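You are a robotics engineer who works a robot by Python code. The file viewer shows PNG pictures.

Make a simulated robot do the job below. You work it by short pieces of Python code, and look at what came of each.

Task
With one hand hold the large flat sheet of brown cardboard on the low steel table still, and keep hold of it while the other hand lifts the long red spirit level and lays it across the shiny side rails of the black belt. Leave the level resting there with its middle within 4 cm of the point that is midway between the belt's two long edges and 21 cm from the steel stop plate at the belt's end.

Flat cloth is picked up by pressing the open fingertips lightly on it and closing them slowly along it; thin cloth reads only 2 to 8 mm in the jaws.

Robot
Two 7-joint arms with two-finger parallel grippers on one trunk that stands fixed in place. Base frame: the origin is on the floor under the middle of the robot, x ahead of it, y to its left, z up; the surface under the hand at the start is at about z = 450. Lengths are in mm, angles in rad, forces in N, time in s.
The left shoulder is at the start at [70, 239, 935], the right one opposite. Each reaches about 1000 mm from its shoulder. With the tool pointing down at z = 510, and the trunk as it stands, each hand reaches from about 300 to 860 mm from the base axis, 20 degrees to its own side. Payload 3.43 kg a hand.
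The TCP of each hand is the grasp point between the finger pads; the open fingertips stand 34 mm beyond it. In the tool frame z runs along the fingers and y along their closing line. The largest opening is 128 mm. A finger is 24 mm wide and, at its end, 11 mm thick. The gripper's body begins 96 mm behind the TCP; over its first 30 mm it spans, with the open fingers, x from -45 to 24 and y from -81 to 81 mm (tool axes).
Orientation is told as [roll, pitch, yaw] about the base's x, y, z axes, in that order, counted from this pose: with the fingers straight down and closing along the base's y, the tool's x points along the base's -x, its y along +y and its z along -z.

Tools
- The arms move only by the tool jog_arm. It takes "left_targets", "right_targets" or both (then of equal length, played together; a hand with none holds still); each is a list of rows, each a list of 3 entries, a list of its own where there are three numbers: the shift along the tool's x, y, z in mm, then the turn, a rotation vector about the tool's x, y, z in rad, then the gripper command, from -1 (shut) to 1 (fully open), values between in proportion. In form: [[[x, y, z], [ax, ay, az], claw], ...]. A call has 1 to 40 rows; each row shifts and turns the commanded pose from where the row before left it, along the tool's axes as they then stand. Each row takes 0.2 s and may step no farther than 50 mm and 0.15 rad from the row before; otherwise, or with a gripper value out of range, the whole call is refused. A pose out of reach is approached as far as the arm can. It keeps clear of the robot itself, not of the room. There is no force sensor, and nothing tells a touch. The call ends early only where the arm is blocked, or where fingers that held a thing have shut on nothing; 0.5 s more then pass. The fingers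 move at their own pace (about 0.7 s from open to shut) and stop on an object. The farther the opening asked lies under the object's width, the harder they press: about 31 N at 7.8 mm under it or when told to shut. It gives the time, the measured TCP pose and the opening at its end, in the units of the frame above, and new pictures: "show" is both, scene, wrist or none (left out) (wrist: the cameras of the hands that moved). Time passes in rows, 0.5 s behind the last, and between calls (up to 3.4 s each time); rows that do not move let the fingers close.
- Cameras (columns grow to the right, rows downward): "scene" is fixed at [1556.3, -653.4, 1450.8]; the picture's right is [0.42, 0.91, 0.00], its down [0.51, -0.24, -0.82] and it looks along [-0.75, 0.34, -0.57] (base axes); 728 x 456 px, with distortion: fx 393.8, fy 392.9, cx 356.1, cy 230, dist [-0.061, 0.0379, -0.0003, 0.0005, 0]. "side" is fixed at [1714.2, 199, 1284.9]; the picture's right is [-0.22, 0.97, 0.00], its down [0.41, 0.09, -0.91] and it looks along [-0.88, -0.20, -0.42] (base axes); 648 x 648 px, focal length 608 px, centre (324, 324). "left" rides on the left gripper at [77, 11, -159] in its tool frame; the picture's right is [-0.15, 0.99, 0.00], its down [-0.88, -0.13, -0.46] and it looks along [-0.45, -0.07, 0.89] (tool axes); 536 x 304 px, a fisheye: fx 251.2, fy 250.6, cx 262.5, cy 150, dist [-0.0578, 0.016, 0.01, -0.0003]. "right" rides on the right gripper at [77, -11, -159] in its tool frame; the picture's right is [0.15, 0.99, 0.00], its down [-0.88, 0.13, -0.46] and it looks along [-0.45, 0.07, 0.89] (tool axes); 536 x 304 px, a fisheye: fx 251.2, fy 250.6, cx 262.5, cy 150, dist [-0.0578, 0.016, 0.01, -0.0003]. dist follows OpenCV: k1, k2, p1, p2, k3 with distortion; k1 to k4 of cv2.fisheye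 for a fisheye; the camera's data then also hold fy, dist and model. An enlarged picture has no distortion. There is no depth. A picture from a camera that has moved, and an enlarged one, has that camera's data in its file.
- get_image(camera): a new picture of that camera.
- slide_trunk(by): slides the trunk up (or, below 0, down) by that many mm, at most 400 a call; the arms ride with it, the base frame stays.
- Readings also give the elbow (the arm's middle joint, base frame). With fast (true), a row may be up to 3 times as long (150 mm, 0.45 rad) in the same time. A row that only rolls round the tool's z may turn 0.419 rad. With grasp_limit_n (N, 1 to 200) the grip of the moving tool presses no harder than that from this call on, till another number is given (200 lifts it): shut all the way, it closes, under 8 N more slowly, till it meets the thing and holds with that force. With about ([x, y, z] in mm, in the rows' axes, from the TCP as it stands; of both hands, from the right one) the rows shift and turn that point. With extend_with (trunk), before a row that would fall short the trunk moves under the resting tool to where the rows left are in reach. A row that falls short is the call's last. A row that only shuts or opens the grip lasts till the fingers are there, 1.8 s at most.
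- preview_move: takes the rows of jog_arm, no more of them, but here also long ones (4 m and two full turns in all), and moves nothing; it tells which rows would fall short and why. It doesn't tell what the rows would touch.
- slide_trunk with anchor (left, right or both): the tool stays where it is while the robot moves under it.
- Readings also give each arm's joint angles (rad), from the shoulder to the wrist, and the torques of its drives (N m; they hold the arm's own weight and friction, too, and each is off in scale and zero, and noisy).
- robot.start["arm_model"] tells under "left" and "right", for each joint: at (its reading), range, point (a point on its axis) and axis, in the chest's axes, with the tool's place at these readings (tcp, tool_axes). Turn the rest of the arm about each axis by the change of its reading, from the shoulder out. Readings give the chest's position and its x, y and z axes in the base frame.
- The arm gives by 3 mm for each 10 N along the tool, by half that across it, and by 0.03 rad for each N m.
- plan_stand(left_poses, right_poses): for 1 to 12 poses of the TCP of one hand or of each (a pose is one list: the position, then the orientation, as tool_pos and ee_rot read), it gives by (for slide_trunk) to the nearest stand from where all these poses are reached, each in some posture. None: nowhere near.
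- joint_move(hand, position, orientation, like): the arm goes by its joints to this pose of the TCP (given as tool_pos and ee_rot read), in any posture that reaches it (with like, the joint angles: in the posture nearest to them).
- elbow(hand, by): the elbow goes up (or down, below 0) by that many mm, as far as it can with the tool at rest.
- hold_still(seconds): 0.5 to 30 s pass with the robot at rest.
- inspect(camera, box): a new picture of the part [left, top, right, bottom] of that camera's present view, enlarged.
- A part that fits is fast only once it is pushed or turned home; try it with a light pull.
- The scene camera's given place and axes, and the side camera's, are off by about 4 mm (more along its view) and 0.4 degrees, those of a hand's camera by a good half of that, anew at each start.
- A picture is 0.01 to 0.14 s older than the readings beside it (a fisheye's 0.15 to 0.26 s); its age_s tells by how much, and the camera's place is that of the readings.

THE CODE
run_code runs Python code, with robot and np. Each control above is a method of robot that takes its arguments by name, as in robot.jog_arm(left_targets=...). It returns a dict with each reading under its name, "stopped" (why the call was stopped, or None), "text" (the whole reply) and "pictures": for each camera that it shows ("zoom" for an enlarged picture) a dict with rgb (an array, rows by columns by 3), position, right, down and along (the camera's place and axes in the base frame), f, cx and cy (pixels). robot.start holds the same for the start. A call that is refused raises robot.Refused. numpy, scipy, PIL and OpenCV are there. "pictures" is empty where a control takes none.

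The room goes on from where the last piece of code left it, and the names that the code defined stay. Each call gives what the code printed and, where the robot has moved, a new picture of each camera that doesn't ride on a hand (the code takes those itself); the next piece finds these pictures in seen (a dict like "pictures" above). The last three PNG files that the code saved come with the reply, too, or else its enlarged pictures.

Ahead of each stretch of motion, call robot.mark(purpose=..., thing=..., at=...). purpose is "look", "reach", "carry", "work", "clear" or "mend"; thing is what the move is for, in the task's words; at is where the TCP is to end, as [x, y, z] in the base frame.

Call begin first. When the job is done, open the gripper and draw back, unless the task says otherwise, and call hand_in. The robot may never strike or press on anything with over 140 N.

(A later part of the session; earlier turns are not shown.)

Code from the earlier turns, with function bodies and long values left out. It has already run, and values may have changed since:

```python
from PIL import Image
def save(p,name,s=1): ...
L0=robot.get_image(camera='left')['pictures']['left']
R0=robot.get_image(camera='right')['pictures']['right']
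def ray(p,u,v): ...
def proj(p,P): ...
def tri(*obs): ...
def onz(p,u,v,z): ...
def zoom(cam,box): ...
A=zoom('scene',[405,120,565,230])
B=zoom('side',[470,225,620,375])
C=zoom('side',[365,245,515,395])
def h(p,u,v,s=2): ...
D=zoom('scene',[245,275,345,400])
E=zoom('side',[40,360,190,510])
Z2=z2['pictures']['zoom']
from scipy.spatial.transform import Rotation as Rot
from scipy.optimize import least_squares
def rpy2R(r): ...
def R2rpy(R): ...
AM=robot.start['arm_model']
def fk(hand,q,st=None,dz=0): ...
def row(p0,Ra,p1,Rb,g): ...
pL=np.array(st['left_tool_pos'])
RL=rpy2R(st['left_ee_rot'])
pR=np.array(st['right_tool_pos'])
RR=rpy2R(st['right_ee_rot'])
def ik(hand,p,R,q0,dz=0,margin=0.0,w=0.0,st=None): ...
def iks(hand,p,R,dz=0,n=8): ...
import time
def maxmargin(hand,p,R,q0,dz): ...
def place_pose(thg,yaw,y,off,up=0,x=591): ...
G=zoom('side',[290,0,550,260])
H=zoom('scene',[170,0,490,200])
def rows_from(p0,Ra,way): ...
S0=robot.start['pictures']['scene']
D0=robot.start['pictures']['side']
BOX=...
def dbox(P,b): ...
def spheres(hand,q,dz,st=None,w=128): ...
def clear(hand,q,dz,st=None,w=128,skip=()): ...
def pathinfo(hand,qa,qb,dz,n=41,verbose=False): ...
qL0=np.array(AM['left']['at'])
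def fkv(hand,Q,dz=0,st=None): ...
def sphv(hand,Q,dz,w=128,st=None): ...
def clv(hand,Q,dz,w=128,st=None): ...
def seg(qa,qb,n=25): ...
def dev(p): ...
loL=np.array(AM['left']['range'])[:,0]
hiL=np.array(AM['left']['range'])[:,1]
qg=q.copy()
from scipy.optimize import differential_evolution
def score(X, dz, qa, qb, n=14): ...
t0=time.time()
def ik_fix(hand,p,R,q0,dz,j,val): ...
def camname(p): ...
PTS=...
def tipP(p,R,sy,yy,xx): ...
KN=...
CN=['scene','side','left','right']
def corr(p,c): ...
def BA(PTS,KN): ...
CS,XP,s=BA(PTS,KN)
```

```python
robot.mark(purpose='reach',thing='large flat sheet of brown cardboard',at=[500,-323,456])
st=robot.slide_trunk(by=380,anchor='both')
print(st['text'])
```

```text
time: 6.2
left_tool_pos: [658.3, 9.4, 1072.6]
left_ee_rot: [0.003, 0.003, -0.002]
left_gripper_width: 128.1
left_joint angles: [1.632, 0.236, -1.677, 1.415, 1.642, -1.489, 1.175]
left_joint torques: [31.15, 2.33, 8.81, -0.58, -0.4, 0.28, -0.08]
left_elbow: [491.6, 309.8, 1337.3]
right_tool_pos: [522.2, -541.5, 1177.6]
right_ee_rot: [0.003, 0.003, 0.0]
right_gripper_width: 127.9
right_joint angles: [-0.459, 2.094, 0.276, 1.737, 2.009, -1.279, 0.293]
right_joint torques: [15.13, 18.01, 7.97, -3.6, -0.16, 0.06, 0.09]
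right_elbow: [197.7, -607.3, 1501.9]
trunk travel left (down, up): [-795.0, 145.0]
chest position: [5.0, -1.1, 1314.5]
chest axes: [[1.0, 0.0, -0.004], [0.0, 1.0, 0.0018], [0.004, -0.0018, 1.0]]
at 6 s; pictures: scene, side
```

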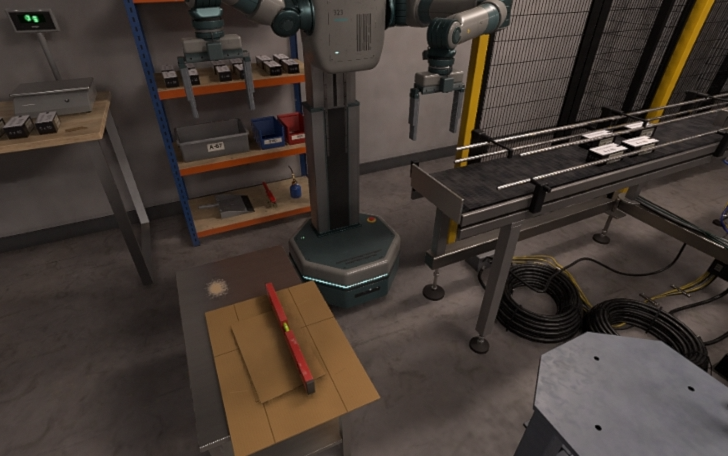

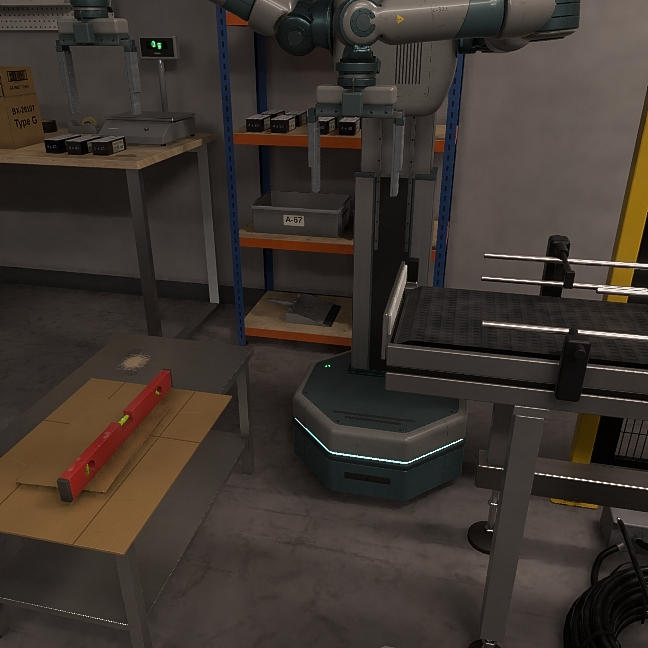

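```python
BOX['belt']=([425,76,690],[756,2000,853]);BOX['sheet']=([466,-732,446],[1012,-328,459]);BOX['table']=([175,-812,0],[950,-364,455]);BOX['level']=([472,-511,460],[928,-488,521])
def cur(st,hd): return np.array(st[hd+'_tool_pos'],float),rpy2R(st[hd+'_ee_rot']),np.array(st[hd+'_joint angles'],float)
pL,RL,qL=cur(st,'left');pR,RR,qR=cur(st,'right')
print(fk('left',qL,st)[0]-pL,fk('right',qR,st)[0]-pR)
for psi in (0.45,0.6):
  for up,back in ((0,65),(40,65),(80,65),(120,65)):
    Rp=rpy2R([-np.pi/2,0,psi]); tip=np.array([520,-354,456.+up]); pp=tip-(34+back)*Rp[:,2]
    for j3 in (-0.6,-0.8,-1.0):
        q,e=ik_fix('left',pp,Rp,qg,50,2,j3)
        e_,s_,p_,_=clv('left',seg(qL,q,60),380)
        print(psi,up,j3,q.round(2),round(e,1),fk('left',q,dz=50)[2][3].round(0),'cl@50',[int(a[0]) for a in clv('left',q[None],50)[:2]],int(e_.min()),int(dev(p_).max()),int(p_[:,2].min()-p_[-1,2]),clear('left',seg(qL,q,60)[e_.argmin()],380)[1:])
```

```text
[-2.80496399  2.46434234  3.73581542] [-3.04331163  2.38162445  3.12217282]
0.45 0 -0.6 [ 0.06 -0.19 -0.6   1.17  1.89 -0.53 -0.5 ] 0.0 [122. 142. 569.] cl@50 [60, 48] 14 129 0 ('belt', 13)
0.45 0 -0.8 [ 0.14 -0.1  -0.8   1.17  2.22 -0.4  -0.65] 0.0 [150. 175. 567.] cl@50 [60, 86] 2 119 0 ('belt', 13)
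0.45 0 -1.0 [ 0.23 -0.02 -1.    1.17  2.7  -0.31 -0.97] 0.0 [183. 201. 571.] cl@50 [60, 124] -7 124 0 ('belt', 14)
0.45 40 -0.6 [ 0.03 -0.18 -0.6   1.33  1.65 -0.51 -0.24] 0.0 [109. 145. 567.] cl@50 [34, 36] 31 116 0 ('belt', 13)
0.45 40 -0.8 [ 0.12 -0.07 -0.8   1.33  1.91 -0.34 -0.33] 0.0 [142. 184. 564.] cl@50 [34, 83] 19 100 0 ('belt', 13)
0.45 40 -1.0 [ 0.22  0.01 -1.    1.33  2.43 -0.2  -0.68] 0.0 [181. 215. 570.] cl@50 [34, 132] 7 107 0 ('belt', 14)
0.45 80 -0.6 [ 0.01 -0.18 -0.6   1.47  1.42 -0.51  0.01] 0.0 [101. 144. 566.] cl@50 [29, 28] 49 100 0 ('belt', 13)
0.45 80 -0.8 [ 0.11 -0.06 -0.8   1.47  1.56 -0.32  0.05] 0.0 [139. 189. 563.] cl@50 [29, 83] 35 74 0 ('belt', 13)
0.45 80 -1.0 [ 0.22  0.03 -1.    1.47  1.82 -0.14 -0.05] 0.0 [183. 224. 570.] cl@50 [29, 139] 25 63 0 ('belt', 14)
0.45 120 -0.6 [-0.   -0.19 -0.6   1.59  1.21 -0.54  0.24] 0.0 [ 96. 140. 567.] cl@50 [49, 23] 64 83 0 ('belt', 12)
0.45 120 -0.8 [ 0.11 -0.06 -0.8   1.59  1.22 -0.34  0.41] 0.0 [139. 191. 563.] cl@50 [49, 84] 51 50 0 ('belt', 13)
0.45 120 -1.0 [ 0.24  0.04 -1.    1.59  1.03 -0.16  0.77] 0.0 [188. 230. 571.] cl@50 [49, 146] 44 42 0 ('belt', 14)
0.6 0 -0.6 [-0.03 -0.23 -0.6   1.21  2.02 -0.4  -0.7 ] 0.0 [ 84. 123. 571.] cl@50 [57, 7] 31 155 0 ('belt', 13)
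0.6 0 -0.8 [ 0.05 -0.14 -0.8   1.21  2.5  -0.27 -1.  ] 0.0 [114. 158. 565.] cl@50 [57, 46] 16 153 0 ('belt', 13)
0.6 0 -1.0 [ 0.11 -0.09 -0.92  1.22  2.86 -0.23 -1.27] 9.1 [135. 177. 564.] cl@50 [57, 73] 10 158 0 ('belt', 13)
0.6 40 -0.6 [-0.07 -0.23 -0.6   1.36  1.69 -0.36 -0.37] 0.0 [ 69. 123. 571.] cl@50 [29, -7] 46 138 0 ('belt', 12)
0.6 40 -0.8 [ 0.03 -0.12 -0.8   1.36  2.07 -0.19 -0.57] 0.0 [104. 164. 563.] cl@50 [29, 40] 32 127 0 ('belt', 13)
0.6 40 -1.0 [ 0.11 -0.05 -0.95  1.37  2.86 -0.1  -1.23] 5.5 [136. 191. 562.] cl@50 [29, 81] 24 155 0 ('belt', 13)
0.6 80 -0.6 [-0.09 -0.24 -0.6   1.5   1.35 -0.37 -0.04] 0.0 [ 58. 119. 572.] cl@50 [24, -19] 60 116 0 ('belt', 12)
0.6 80 -0.8 [ 0.01 -0.12 -0.8   1.5   1.38 -0.17  0.12] 0.0 [ 98. 167. 562.] cl@50 [24, 36] 48 82 0 ('belt', 13)
0.6 80 -1.0 [ 0.14 -0.02 -1.    1.5   2.22  0.03 -0.55] 0.0 [145. 204. 563.] cl@50 [24, 96] 38 105 0 ('belt', 13)
0.6 120 -0.6 [-0.11 -0.26 -0.6   1.62  1.07 -0.42  0.24] 0.0 [ 50. 111. 575.] cl@50 [45, -27] 71 99 0 ('belt', 11)
0.6 120 -0.8 [ 0.01 -0.12 -0.8   1.62  0.84 -0.22  0.67] 0.0 [ 96. 165. 562.] cl@50 [45, 33] 61 53 0 ('belt', 12)
0.6 120 -1.0 [ 0.15 -0.01 -1.01  1.62  2.86  0.14 -1.17] 1.4 [152. 209. 564.] cl@50 [45, 104] 53 141 0 ('belt', 13)
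at 6 s; pictures: none, as the robot has not moved
```

```python
PSI=0.45
Rpin=rpy2R([-np.pi/2,0,PSI]); tip=np.array([520,-354,456.+120]); pp=tip-(34+65)*Rpin[:,2]
q,e=ik_fix('left',pp,Rpin,qg,50,2,-0.8)
st=robot.joint_move(hand='left',position=(pp+[0,0,330]).tolist(),orientation=[-np.pi/2,0,PSI],like=q.tolist())
print(q.round(3));print(st['text'])
```

```text
[ 0.11  -0.059 -0.8    1.587  1.218 -0.341  0.413]
time: 9.9
left_tool_pos: [478.9, -264.9, 905.2]
left_ee_rot: [-1.569, -0.002, 0.451]
left_gripper_width: 128.1
left_joint angles: [0.677, 0.164, -1.623, 1.595, 1.925, 0.428, 0.346]
left_joint torques: [19.39, -3.59, 6.02, 6.52, -0.83, 0.63, -0.12]
left_elbow: [337.8, 278.8, 978.1]
right_tool_pos: [522.2, -541.6, 1178.0]
right_ee_rot: [0.003, 0.003, 0.0]
right_gripper_width: 127.9
right_joint angles: [-0.463, 2.096, 0.278, 1.735, 2.011, -1.278, 0.293]
right_joint torques: [16.11, 18.52, 8.43, -3.42, -0.12, 0.0, 0.06]
right_elbow: [196.3, -603.8, 1498.8]
trunk travel left (down, up): [-795.0, 145.0]
chest position: [3.6, -3.2, 1315.2]
chest axes: [[1.0, 0.0, -0.0032], [0.0, 1.0, 0.0021], [0.0032, -0.0021, 1.0]]
at 10 s; pictures: scene, side
```

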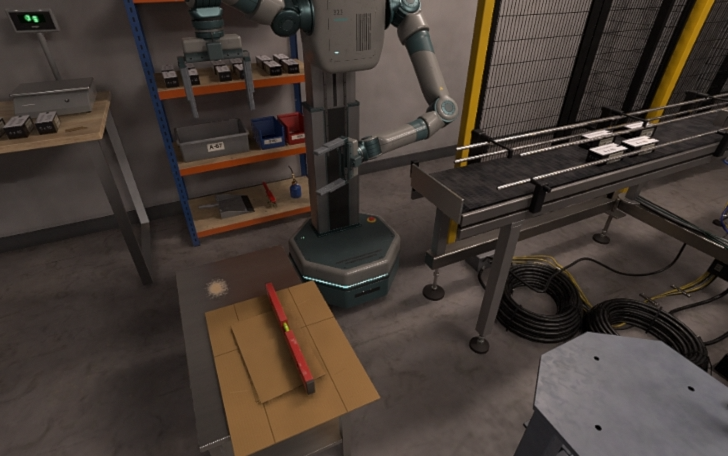

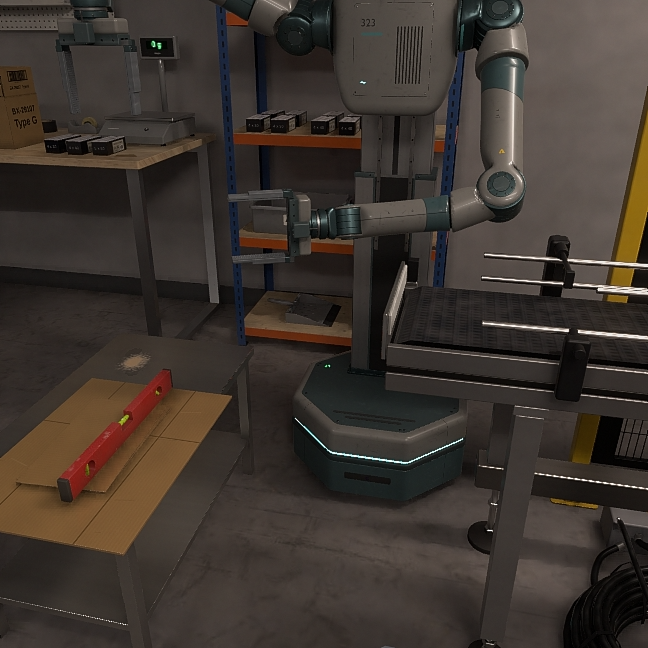

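```python
BOX['belt']=([447,76,690],[756,2000,853]);BOX['block']=([420,86,770],[452,120,852]);BOX['post']=([388,376,720],[480,422,922]);BOX['rail']=([474,246,826],[490,2000,893]);BOX['leg']=([400,270,0],[500,380,700])
pL,RL,qL=cur(st,'left');pR,RR,qR=cur(st,'right')
for dz in range(380,0,-40): print(dz,clear('left',qL,dz))
for j3 in (-1.4,-1.3,-1.2,-1.1):
    q,e=ik_fix('left',fk('left',qL,dz=380)[0],RL,qL,380,2,j3);print(j3,q.round(2),round(e,1),fk('left',q,dz=380)[2][3].round(0),min(clear('left',q,dz,skip=('sheet','table','level')) for dz in range(380,40,-20)))
THG=0.72
Rg=rpy2R([0,-THG,0])
for j3 in (-0.6,-1.0,-1.4,-1.7):
    q,e=ik_fix('right',np.array([620,-499,620.]),Rg,np.array([0.9,1.0,-1.2,1.6,1.0,-0.9,0.5]),50,2,j3)
    e_,s_,p_,_=clv('right',seg(qR,q,60),380)
    print(q.round(2),round(e,1),int(e_.min()),int(dev(p_).max()),int(p_[:,2].min()-p_[-1,2]),p_[30].round(0))
```

```text
380 (np.float64(39.74362971629965), 'block', 14)
340 (np.float64(13.575314459415992), 'block', 13)
300 (np.float64(2.4884674049807813), 'block', 13)
260 (np.float64(2.4884674049807813), 'block', 13)
220 (np.float64(2.5095349743360913), 'block', 13)
180 (np.float64(16.50195901639394), 'block', 13)
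140 (np.float64(6.627262389515835), 'leg', 10)
100 (np.float64(-4.789984051311706), 'leg', 10)
60 (np.float64(-4.789984051311706), 'leg', 10)
20 (np.float64(-4.789984051311706), 'leg', 10)
-1.4 [ 0.52  0.15 -1.4   1.6   2.01  0.24  0.1 ] 0.0 [286. 274. 944.] (np.float64(23.690425743487594), 'block', 14)
-1.3 [ 0.44  0.14 -1.3   1.6   2.15  0.16 -0.12] 0.0 [262. 267. 931.] (np.float64(32.82808867292161), 'block', 14)
-1.2 [ 0.37  0.12 -1.2   1.6   2.62  0.09 -0.66] 0.0 [237. 258. 919.] (np.float64(42.51877662769196), 'block', 14)
-1.1 [ 0.34  0.1  -1.16  1.59  2.86  0.08 -0.94] 6.6 [226. 253. 914.] (np.float64(48.15912552497974), 'block', 14)
[ 0.37  1.21 -0.6   1.89  0.76 -0.88  0.67] 0.0 400 146 0 [ 504. -652. 1045.]
[ 0.66  1.3  -1.    1.89  0.74 -0.78  0.83] 0.0 399 167 0 [ 493. -671. 1044.]
[ 0.99  1.33 -1.4   1.89  0.71 -0.7   0.95] 0.0 396 188 -1 [ 479. -686. 1036.]
[ 1.24  1.33 -1.7   1.89  0.67 -0.66  1.04] 0.0 393 202 -4 [ 469. -693. 1026.]
at 10 s; pictures: none, as the robot has not moved
```

```python
pgr=np.array([667,-499.3,507.])
ppre=pgr-120*Rg[:,2]
q,e=ik_fix('right',ppre,Rg,np.array([0.9,1.0,-1.2,1.6,1.0,-0.9,0.5]),50,2,-1.1)
e_,s_,p_,_=clv('right',seg(qR,q,60),380);print(ppre,q.round(2),e_.min(),dev(p_).max(),clear('right',q,50),clear('right',q,0))
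robot.mark(purpose='reach',thing='long red spirit level',at=pgr.tolist())
st=robot.joint_move(hand='right',position=(ppre+[0,0,330]).tolist(),orientation=[0,-THG,0],like=q.tolist())
print(st['text'])
```

```text
[ 587.87383936 -499.3         597.2166875 ] [ 0.65  1.35 -1.1   1.94  0.62 -0.71  0.97] 378.3413437728265 172.26304610399592 (np.float64(70.12998280406332), 'level', 27) (np.float64(46.08474298419246), 'level', 27)
time: 14.4
left_tool_pos: [478.7, -265.0, 905.2]
left_ee_rot: [-1.567, -0.003, 0.451]
left_gripper_width: 128.1
left_joint angles: [0.672, 0.162, -1.618, 1.593, 1.923, 0.422, 0.344]
left_joint torques: [19.55, -3.23, 5.88, 6.29, -0.82, 0.58, -0.11]
left_elbow: [336.5, 275.9, 979.6]
right_tool_pos: [588.9, -499.9, 925.6]
right_ee_rot: [0.001, -0.721, 0.002]
right_gripper_width: 127.9
right_joint angles: [0.607, 1.351, -1.054, 1.951, 0.614, -0.716, 0.963]
right_joint torques: [13.01, 17.67, 9.6, 2.59, -0.41, 0.36, 0.09]
right_elbow: [151.0, -649.3, 1224.1]
trunk travel left (down, up): [-795.0, 145.0]
chest position: [4.4, -2.5, 1315.7]
chest axes: [[1.0, 0.0, -0.0029], [0.0, 1.0, 0.0021], [0.0029, -0.0021, 1.0]]
at 14 s; pictures: scene, side
```

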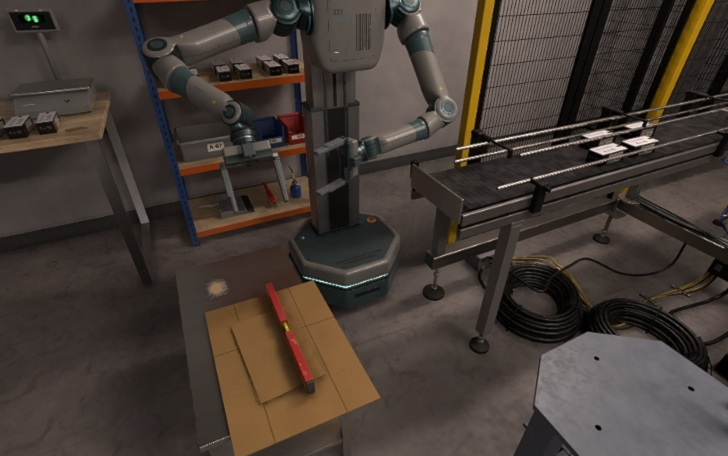

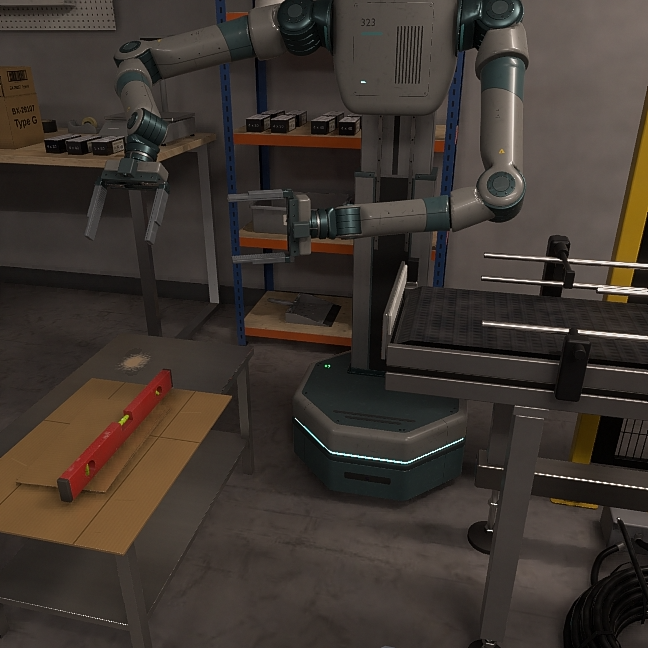

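```python
pL,RL,qL=cur(st,'left');pR,RR,qR=cur(st,'right')
TILT=np.arctan2(49.7,233)
def place_pose(yaw,y,off=-35,up=0,x=600,hgt=13.5):
    Rl=Rot.from_euler('y',TILT).as_matrix()@Rot.from_euler('z',yaw).as_matrix()
    c=np.array([x,y,861+(6+25.5)/np.cos(TILT)-(x-598.5)*np.tan(TILT)+up])
    return c+Rl@np.array([off,0,hgt]), Rl@Rg
for dz in (0,30,60,90):
    o=np.array([0,0,380-dz])
    for yaw,y in ((0,295),(0.08,295),(0.08,305),(0.15,298),(0.15,310)):
        pp,Rp=place_pose(yaw,y); pu,_=place_pose(yaw,y,up=40)
        way=[(pgr+o,Rg,0),(pgr+[0,0,100]+o,Rg,0),(np.array([640,-380,900])+o,Rg,0),(np.array([610,-100,970])+o,Rg,0),(pu+o,Rp,0),(pp+o,Rp,0),(pp+o-70*Rp[:,2],Rp,0)]
        print(dz,yaw,y,robot.preview_move(right_targets=rows_from(pR,RR,way))['text'][:190])
    for psi in (0.5,0.6):
        Rp=rpy2R([-np.pi/2,0,psi]); tip=np.array([512,-353,456.])
        print('  left',psi,robot.preview_move(left_targets=rows_from(pL,RL,[(tip-99*Rp[:,2]+o,Rp,0),(tip-34*Rp[:,2]+o,Rp,0),(tip-14*Rp[:,2]+o,Rp,0)]))['text'])
R1=robot.get_image(camera='right')['pictures']['right'];R1['_cam']='right';save(R1,'R1.png',2)
```

```text
0 0 295 right hand would fall short: row 5, 6, 7 (row 5: the arm would meet the robot's body; short by 17.0 mm and 0.017 rad; no clear posture reaches the last pose from here; it does with the tool 
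0 0.08 295 right hand would fall short: row 5 (row 5: the arm would meet the robot's body; short by 3.0 mm and 0.0 rad; the last pose is in reach with the trunk moved by 50.0 mm; with extend_with the r
0 0.08 305 right hand would fall short: row 5, 6, 7 (row 5: the arm would meet the robot's body; short by 13.0 mm and 0.0 rad; the last pose is in reach with the trunk moved by 100.0 mm; with extend_wi
0 0.15 298 every row is in reach
0 0.15 310 right hand would fall short: row 5 (row 5: the arm would meet the robot's body; short by 4.0 mm and 0.0 rad; another posture of the arm reaches the last pose; with extend_with the robot look
  left 0.5 every row is in reach
  left 0.6 every row is in reach
30 0 295 right hand would fall short: row 5, 6, 7 (row 5: joint 2 at its end (1 is at the shoulder); short by 11.0 mm and 0.0 rad; no clear posture reaches the last pose from here; it does with the t
30 0.08 295 every row is in reach
30 0.08 305 right hand would fall short: row 5, 7 (row 5: the arm would meet the robot's body; short by 7.0 mm and 0.0 rad; the last pose is in reach with the trunk moved by 50.0 mm; with extend_with th
30 0.15 298 every row is in reach
30 0.15 310 every row is in reach
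  left 0.5 every row is in reach
  left 0.6 every row is in reach
60 0 295 right hand would fall short: row 5, 6, 7 (row 5: the arm would meet the robot's body; short by 6.0 mm and 0.0 rad; the last pose is in reach with the trunk moved by 100.0 mm; with extend_wit
60 0.08 295 every row is in reach
60 0.08 305 every row is in reach
60 0.15 298 every row is in reach
60 0.15 310 every row is in reach
  left 0.5 every row is in reach
  left 0.6 every row is in reach
90 0 295 right hand would fall short: row 5, 7 (row 5: the arm would meet the robot's body; short by 5.0 mm and 0.0 rad; the last pose is in reach with the trunk moved by 100.0 mm; with extend_with t
90 0.08 295 every row is in reach
90 0.08 305 every row is in reach
90 0.15 298 every row is in reach
90 0.15 310 every row is in reach
  left 0.5 left hand would fall short: row 3 (row 3: the arm would meet the robot's body; short by 15.0 mm and 0.0 rad; the last pose is in reach with the trunk moved by -100.0 mm; with extend_with the robot looks for a place from which the rows are in reach)
  left 0.6 left hand would fall short: row 2, 3 (row 2: the arm would meet the robot's body; short by 5.0 mm and 0.0 rad; the last pose is in reach with the trunk moved by -50.0 mm; with extend_with the robot looks for a place from which the rows are in reach)
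at 14 s; pictures: scene, side, R1.png
```

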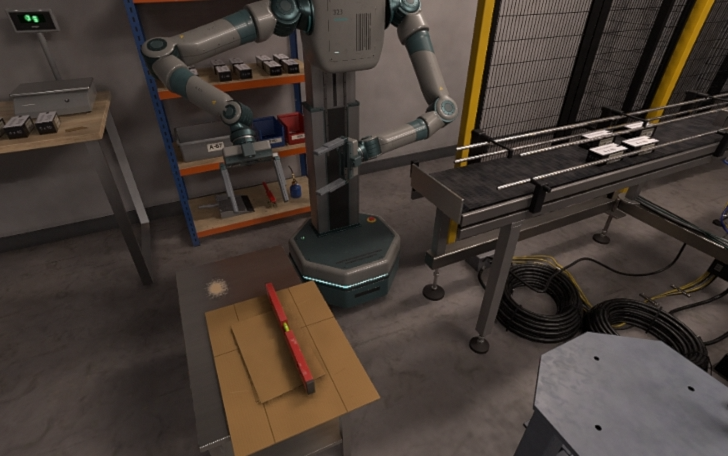

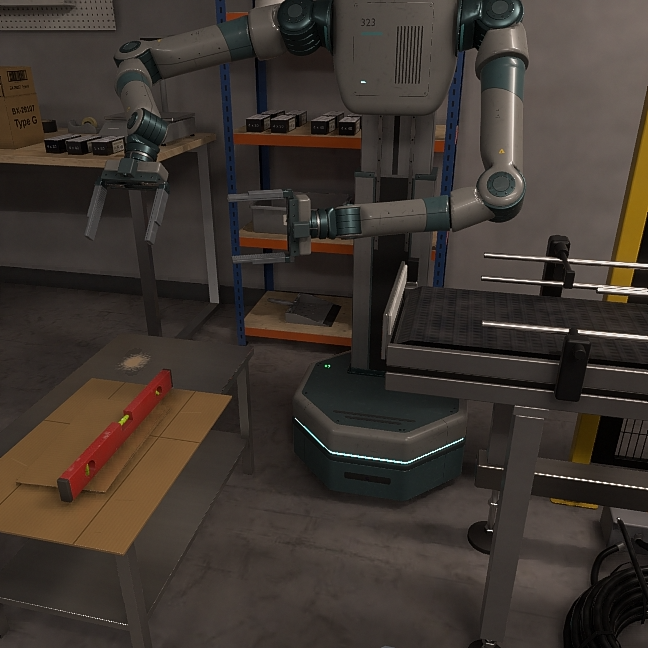

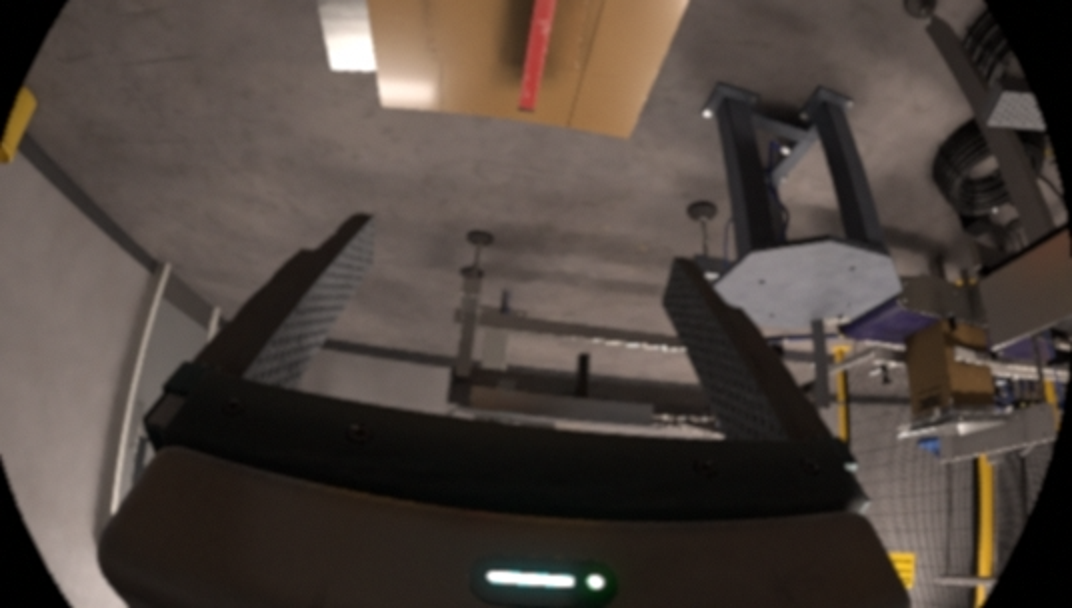

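```python
from scipy.spatial.transform import Slerp
def gw(w): return float(np.clip(w/64-1,-1,1))
def ease(n):
    t=np.linspace(0,1,n+1)[1:];return t*t*(3-2*t)
def line(p0,Ra,p1,Rb,g0,g1,n):
    sl=Slerp([0,1],Rot.from_matrix([Ra,Rb]))
    return [(p0+s*(np.array(p1,float)-p0),sl(s).as_matrix(),g0+s*(g1-g0)) for s in ease(n)]
PSI=0.58
Rpin=rpy2R([-np.pi/2,0,PSI]); tipL=np.array([512,-353,456.])
robot.mark(purpose='reach',thing='large flat sheet of brown cardboard',at=(tipL-34*Rpin[:,2]).round().tolist())
st=robot.jog_arm(left_targets=rows_from(pL,RL,line(pL,RL,tipL-94*Rpin[:,2]+[0,0,330],Rpin,1,gw(36),7)))
print(st['text'])
pL,RL,qL=cur(st,'left');pR,RR,qR=cur(st,'right')
for dz in range(380,20,-40): print(dz,clear('left',qL,dz,w=36))
```

```text
time: 16.9
left_tool_pos: [459.3, -275.0, 786.7]
left_ee_rot: [-1.57, 0.005, 0.578]
left_gripper_width: 35.5
left_joint angles: [0.511, 0.038, -1.669, 1.227, 1.482, 0.595, 0.733]
left_joint torques: [15.96, -5.56, 4.44, 6.4, -0.76, 0.89, -0.17]
left_elbow: [278.4, 226.1, 937.4]
right_tool_pos: [588.9, -499.8, 925.9]
right_ee_rot: [0.001, -0.721, 0.002]
right_gripper_width: 127.9
right_joint angles: [0.609, 1.351, -1.054, 1.953, 0.616, -0.717, 0.962]
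right_joint torques: [12.49, 17.55, 9.06, 2.26, -0.49, 0.46, 0.06]
right_elbow: [153.0, -649.9, 1225.1]
left joints allow a turn about the tool's z of: [5.061, -2.269]
trunk travel left (down, up): [-795.0, 145.0]
chest position: [2.5, -3.9, 1314.3]
chest axes: [[1.0, 0.0, -0.0027], [0.0, 1.0, 0.0023], [0.0027, -0.0023, 1.0]]
380 (np.float64(58.38931821366231), 'block', 13)
340 (np.float64(58.38931821366231), 'block', 13)
300 (np.float64(58.536213447474566), 'block', 13)
260 (np.float64(64.64614384056809), 'block', 12)
220 (np.float64(78.54672264245809), 'block', 11)
180 (np.float64(68.96395614758904), 'leg', 10)
140 (np.float64(59.88532693549374), 'sheet', 32)
100 (np.float64(29.518786430817727), 'sheet', 32)
60 (np.float64(22.005610073187107), 'sheet', 32)
at 17 s; pictures: scene, side
```

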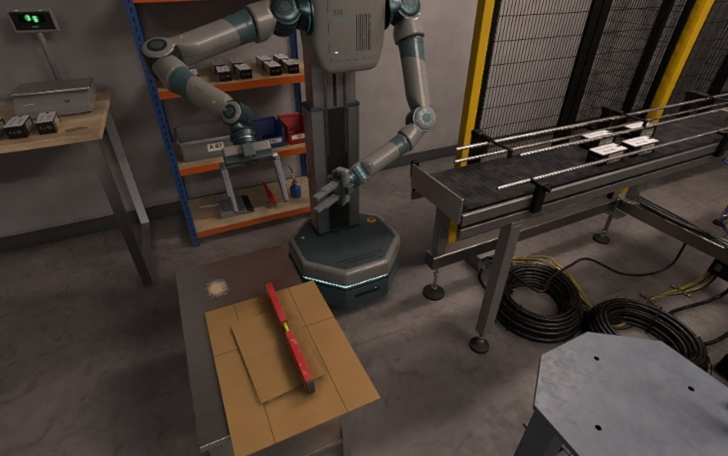

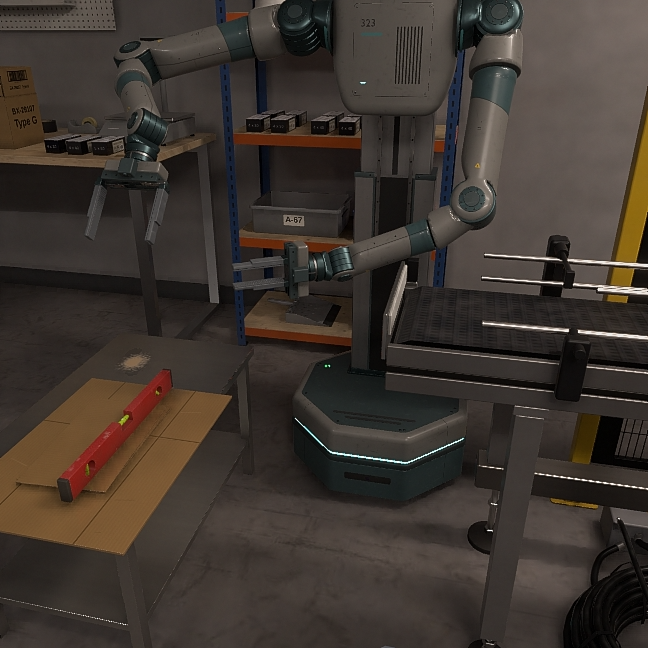

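```python
st=robot.slide_trunk(by=-330)
print(st['text'])
pL,RL,qL=cur(st,'left');pR,RR,qR=cur(st,'right')
def zat(cam,P,half):
    p=S0 if cam=='scene' else D0
    u,v=proj(p,P)[0]; hv=half*(456/728 if cam=='scene' else 1)
    return zoom(cam,[int(u-half),int(v-hv),int(u+half),int(v+hv)])
def hand(cam):
    p=robot.get_image(camera=cam)['pictures'][cam];p['_cam']=cam;return p
J=zat('scene',[480,-315,456],50);K=zat('side',[480,-315,456],45);L1=hand('left')
save(J,'J.png',2);save(K,'K.png',2);save(L1,'L1.png',3)
```

```text
time: 21.5
left_tool_pos: [458.4, -274.0, 456.1]
left_ee_rot: [-1.572, 0.005, 0.578]
left_gripper_width: 35.5
left_joint angles: [0.518, 0.037, -1.679, 1.225, 1.491, 0.604, 0.733]
left_joint torques: [17.16, -6.16, 3.83, 5.97, -0.75, 1.06, -0.12]
left_elbow: [278.0, 227.0, 609.5]
right_tool_pos: [588.2, -500.0, 597.1]
right_ee_rot: [0.001, -0.721, 0.002]
right_gripper_width: 127.9
right_joint angles: [0.609, 1.353, -1.052, 1.953, 0.618, -0.717, 0.96]
right_joint torques: [12.28, 16.62, 9.57, 2.09, -0.54, 0.36, 0.05]
right_elbow: [152.6, -653.0, 894.0]
trunk travel left (down, up): [-465.0, 475.0]
chest position: [2.7, -2.9, 983.9]
chest axes: [[1.0, 0.0, -0.0026], [0.0, 1.0, 0.0023], [0.0026, -0.0023, 1.0]]
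at 22 s; pictures: scene, side, J.png, K.png, L1.png
```

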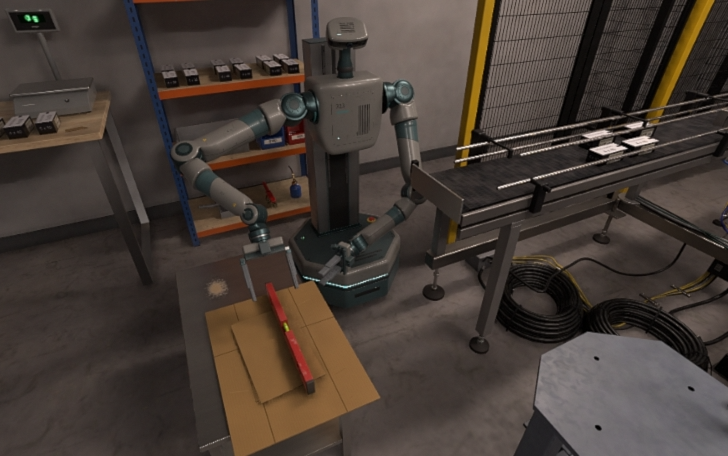

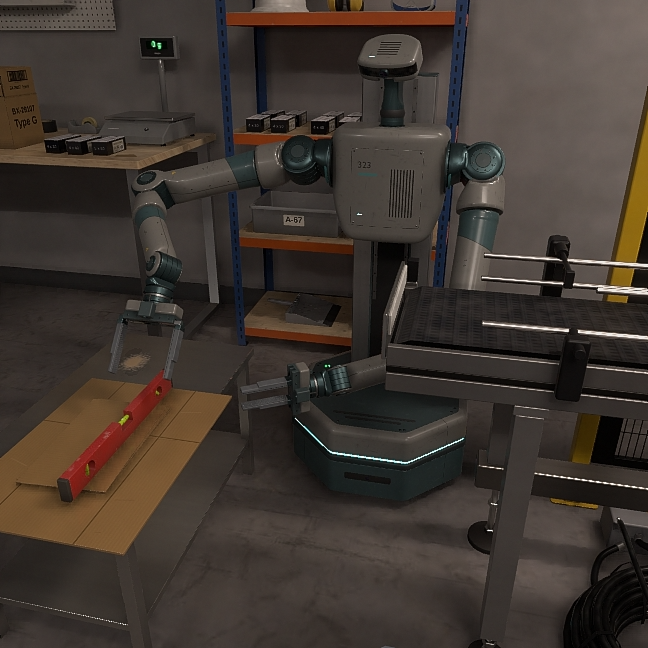

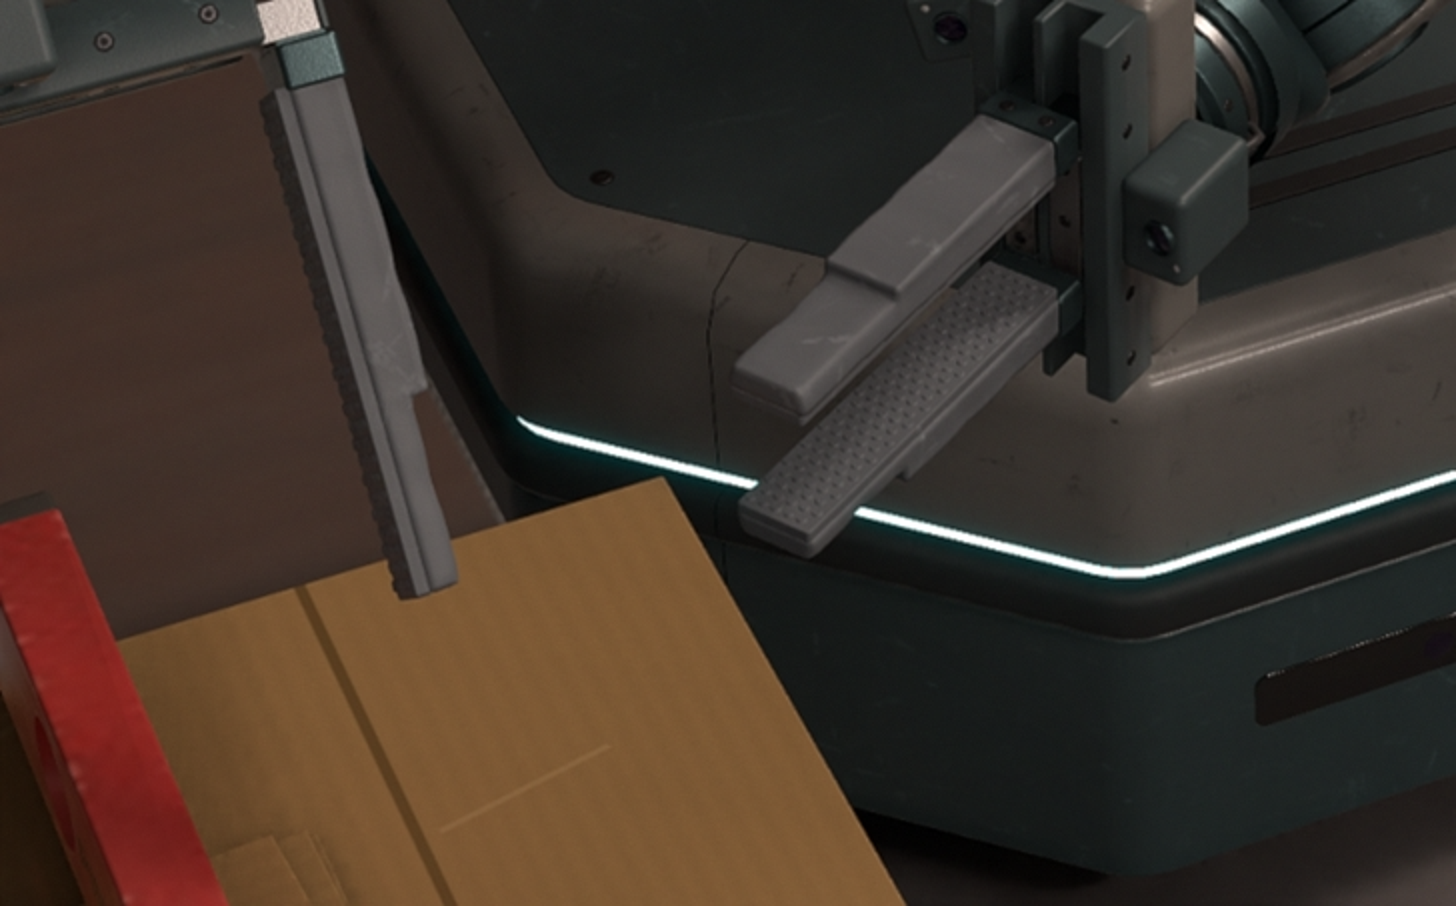

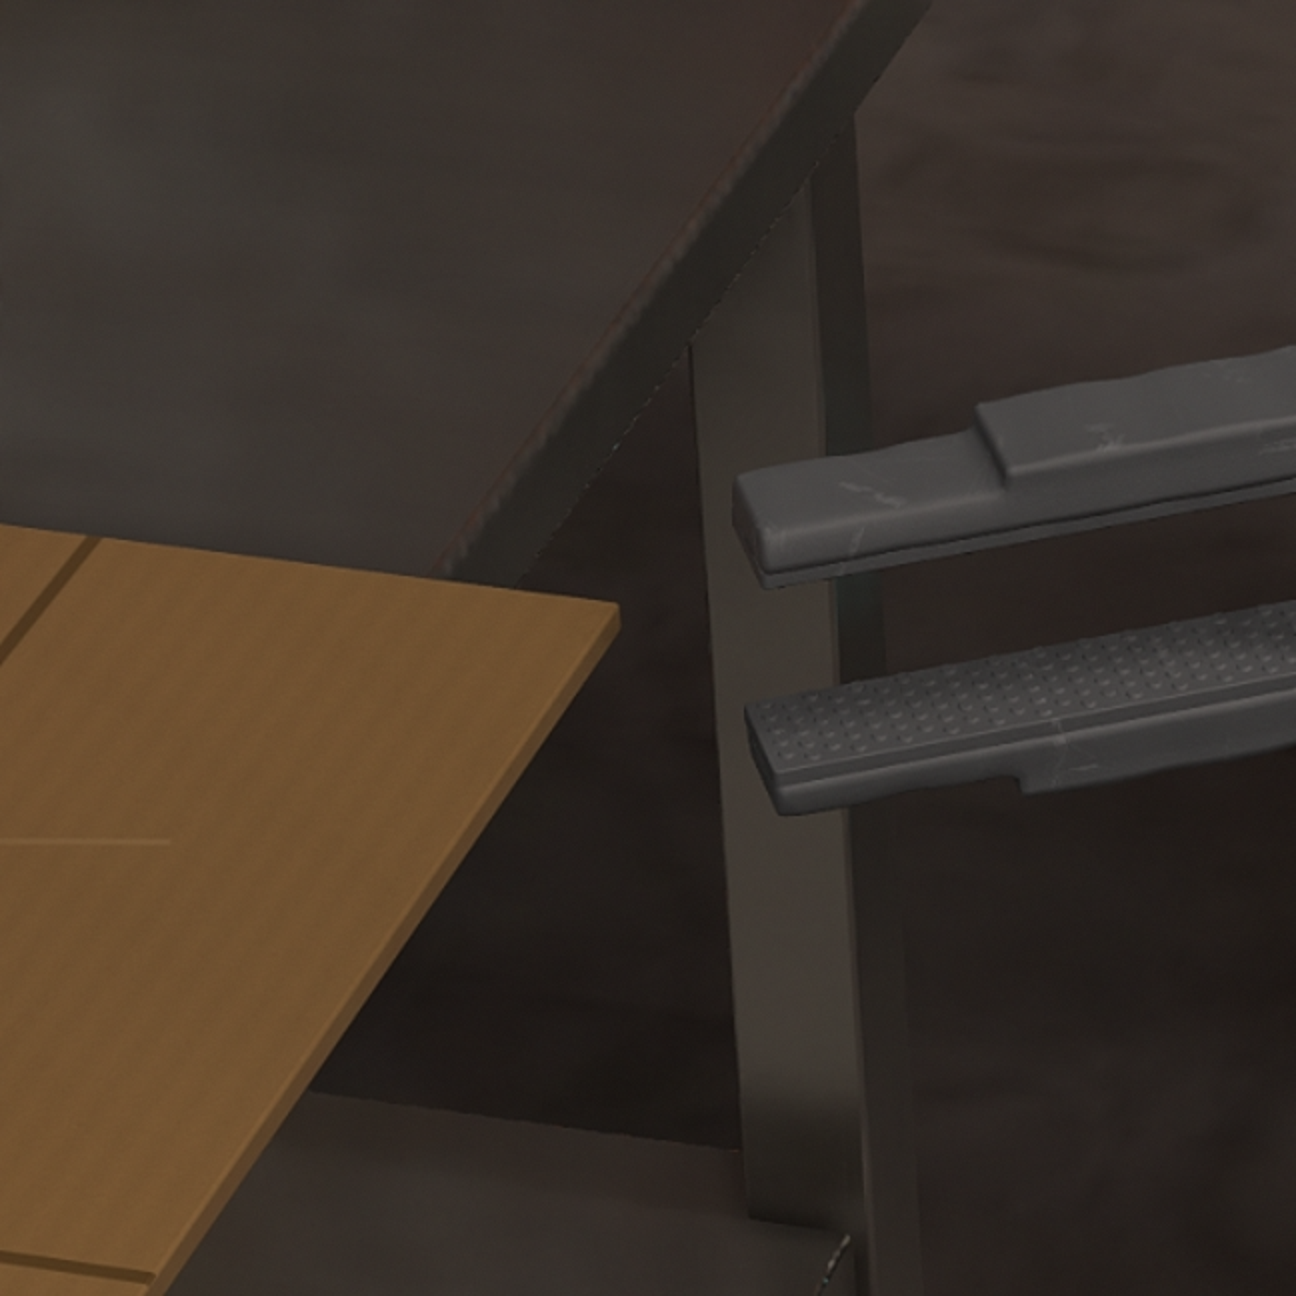

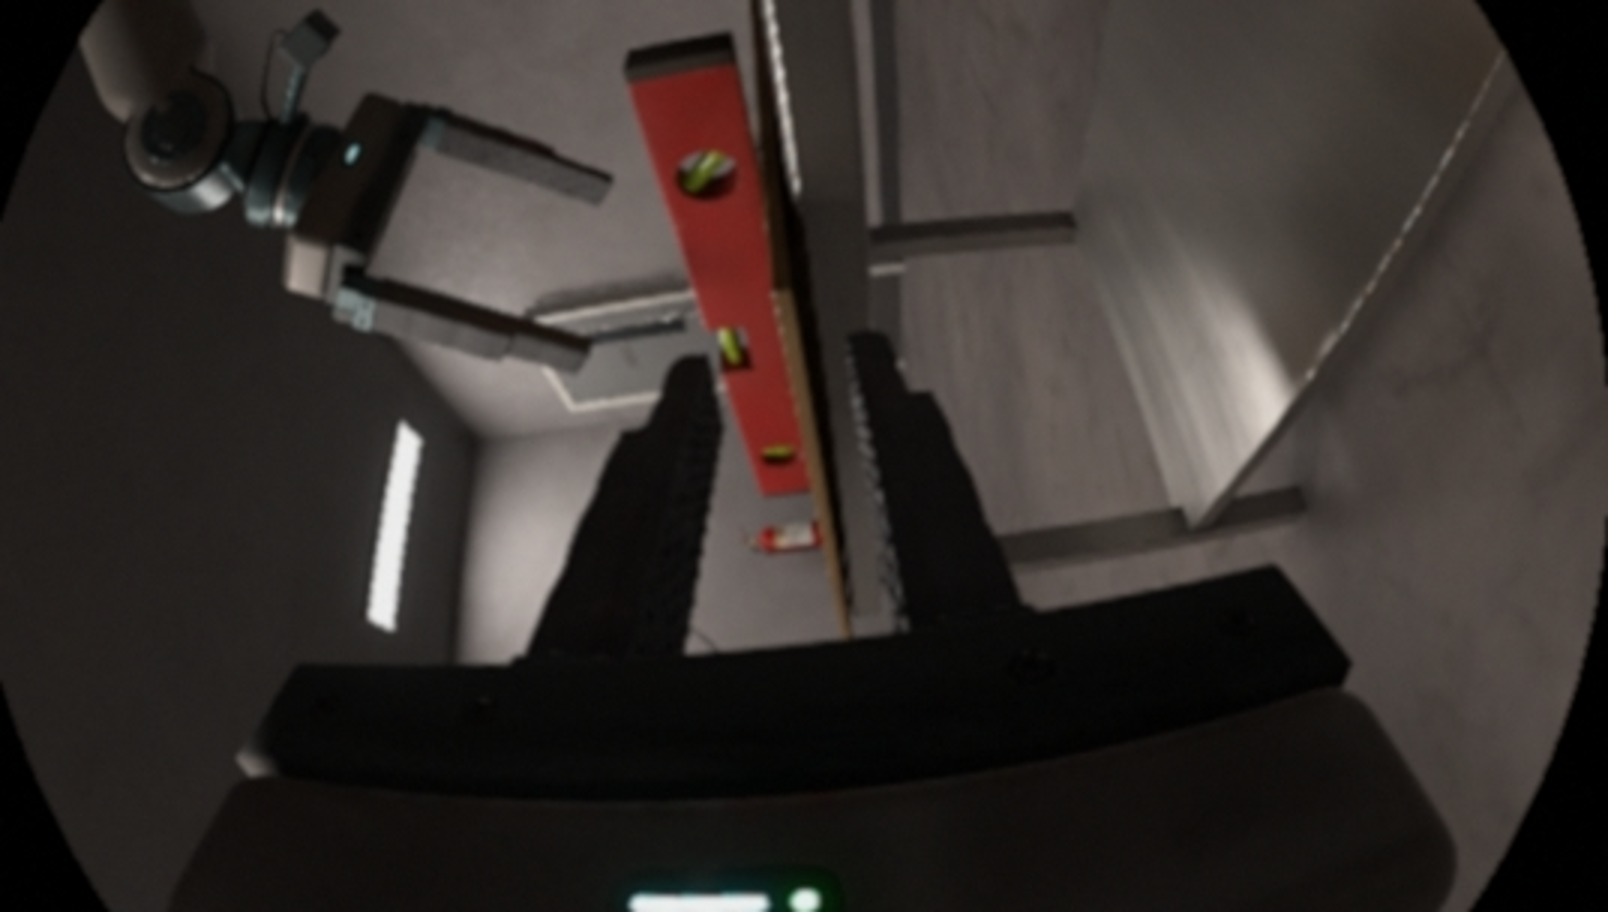

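```python
def cc(p): return corr(p,CS[CN.index(camname(p))])
def tc(*obs): return tri(*[(cc(p),u,v) for p,u,v in obs])
print('lower pad corner -x(tool)',tc(h(J,806,535),h(K,778,772)),(pL+RL@[-12,17.75,34]).round(1))
print('lower pad corner +x(tool)',tc(h(J,741,501),h(K,745,706)),(pL+RL@[12,17.75,34]).round(1))
print('upper pad corner -x(tool)',tc(h(J,803,424),h(K,768,588)),(pL+RL@[-12,-17.75,34]).round(1))
print('sheet corner top',tc(h(J,664,477),h(K,618,604)))
print('table edge',onz(cc(K),442/2,570/2,454.5),onz(cc(J),503/2,520/2,454.5))
print('thickness',(626-604)/2/K['f']*1590/np.cos(0.55))
for nm,P in [('upper tip',pL+RL@[12,-17.75,34]),('lower tip',pL+RL@[12,17.75,34]),('corner top',XP['s-+']),('corner bot',XP['s-+']-[0,0,4.5])]:
    print(nm,proj(cc(L1),P)[0]*3+1)
M=zoom('left',[215,85,325,147]);M['_cam']='left'
im=np.clip(M['rgb'].astype(float)/255,0,1)**0.55*255
Image.fromarray(im.astype(np.uint8)).resize((M['rgb'].shape[1]*2,M['rgb'].shape[0]*2),Image.BICUBIC).save('M.png')
for nm,P in [('upper tip',pL+RL@[12,-17.75,34]),('lower tip',pL+RL@[12,17.75,34]),('corner top',XP['s-+']),('corner bot',XP['s-+']-[0,0,4.5])]:
    print(nm,proj(cc(M),P)[0]*2)
R2=hand('right');save(R2,'R2.png',2)
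```

```text
lower pad corner -x(tool) (array([ 486.5, -297. ,  437.3]), [0.4, 0.4]) [ 487.  -296.   438.3]
lower pad corner +x(tool) (array([ 469.6, -309. ,  439.4]), [0.2, 0.2]) [ 466.9 -309.1  438.5]
upper pad corner -x(tool) (array([ 487.5, -296.2,  476.3]), [0.0, 0.0]) [ 487.1 -295.9  473.8]
sheet corner top (array([ 472.8, -330.7,  459.1]), [0.1, 0.1])
table edge [ 462.2 -368.5  454.5] [ 466.  -373.4  454.5]
thickness 4.683592198082329
upper tip [725.8238615  347.76846165]
lower tip [855.64289841 330.04673617]
corner top [779.03761306 293.33175407]
corner bot [794.23940466 291.29572818]
upper tip [263.45234864 545.15898769]
lower tip [670.40033251 488.34865641]
corner top [429.76932377 370.75241816]
corner bot [477.70135043 364.10713772]
at 22 s; pictures: M.png, R2.png
```

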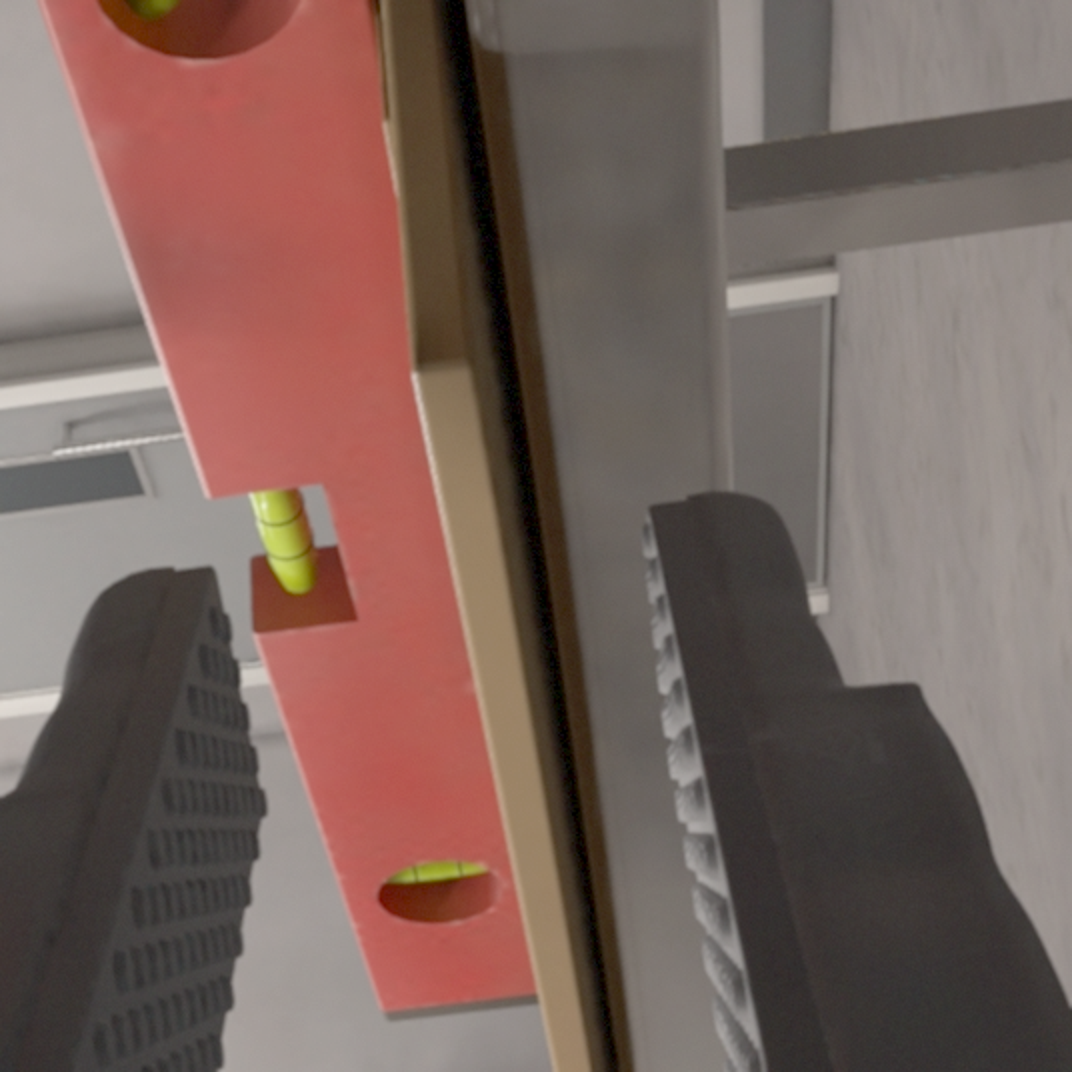

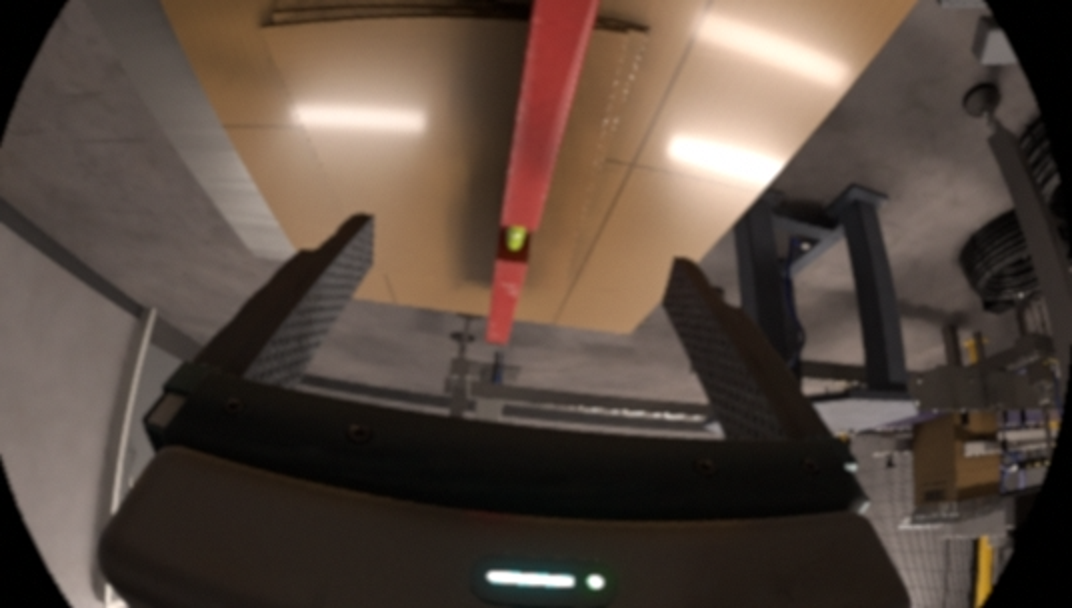

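```python
tgt=pL+59*Rpin[:,2];tgt[2]=455.6
st=robot.jog_arm(left_targets=rows_from(pL,RL,line(pL,RL,tgt,Rpin,gw(36),gw(22),6)))
print(st['text'])
pL,RL,qL=cur(st,'left');pR,RR,qR=cur(st,'right')
def saveg(p,name,s=2,g=0.55):
    im=np.clip(p['rgb'].astype(float)/255,0,1)**g*255
    Image.fromarray(im.astype(np.uint8)).resize((int(p['rgb'].shape[1]*s),int(p['rgb'].shape[0]*s)),Image.BICUBIC).save(name)
M=zoom('left',[230,85,292,147]);M['_cam']='left';saveg(M,'M.png')
K=zat('side',[480,-315,456],45);save(K,'K.png',2)
N=zoom('right',[200,60,320,180]);N['_cam']='right';save(N,'N.png',2)
for k in ('n1','n2','n3','n4','r1','r2'): print(k,proj(cc(N),XP[k])[0]*2)
```

```text
time: 23.2
left_tool_pos: [490.6, -324.4, 456.4]
left_ee_rot: [-1.57, 0.001, 0.581]
left_gripper_width: 21.8
left_joint angles: [0.56, -0.11, -1.686, 1.004, 1.431, 0.595, 0.869]
left_joint torques: [18.23, -8.52, 4.1, 5.36, -0.81, 1.02, -0.11]
left_elbow: [288.7, 160.5, 624.3]
right_tool_pos: [586.5, -497.9, 598.1]
right_ee_rot: [0.001, -0.721, 0.002]
right_gripper_width: 127.9
right_joint angles: [0.609, 1.351, -1.052, 1.953, 0.616, -0.719, 0.962]
right_joint torques: [12.32, 17.54, 8.85, 2.29, -0.53, 0.52, 0.01]
right_elbow: [150.9, -651.1, 895.9]
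left joints allow a turn about the tool's z of: [3.665, -2.094]
trunk travel left (down, up): [-465.0, 475.0]
chest position: [2.8, -3.1, 983.8]
chest axes: [[1.0, 0.0, -0.0028], [0.0, 1.0, 0.0026], [0.0028, -0.0026, 1.0]]
n1 [452.97093061 645.96149019]
n2 [579.26066528 663.29425699]
n3 [470.77663298 487.51337053]
n4 [624.88838418 503.73599628]
r1 [405.97397772 977.79599221]
r2 [489.33217968 992.76224683]
at 23 s; pictures: scene, side, M.png, K.png, N.png
```

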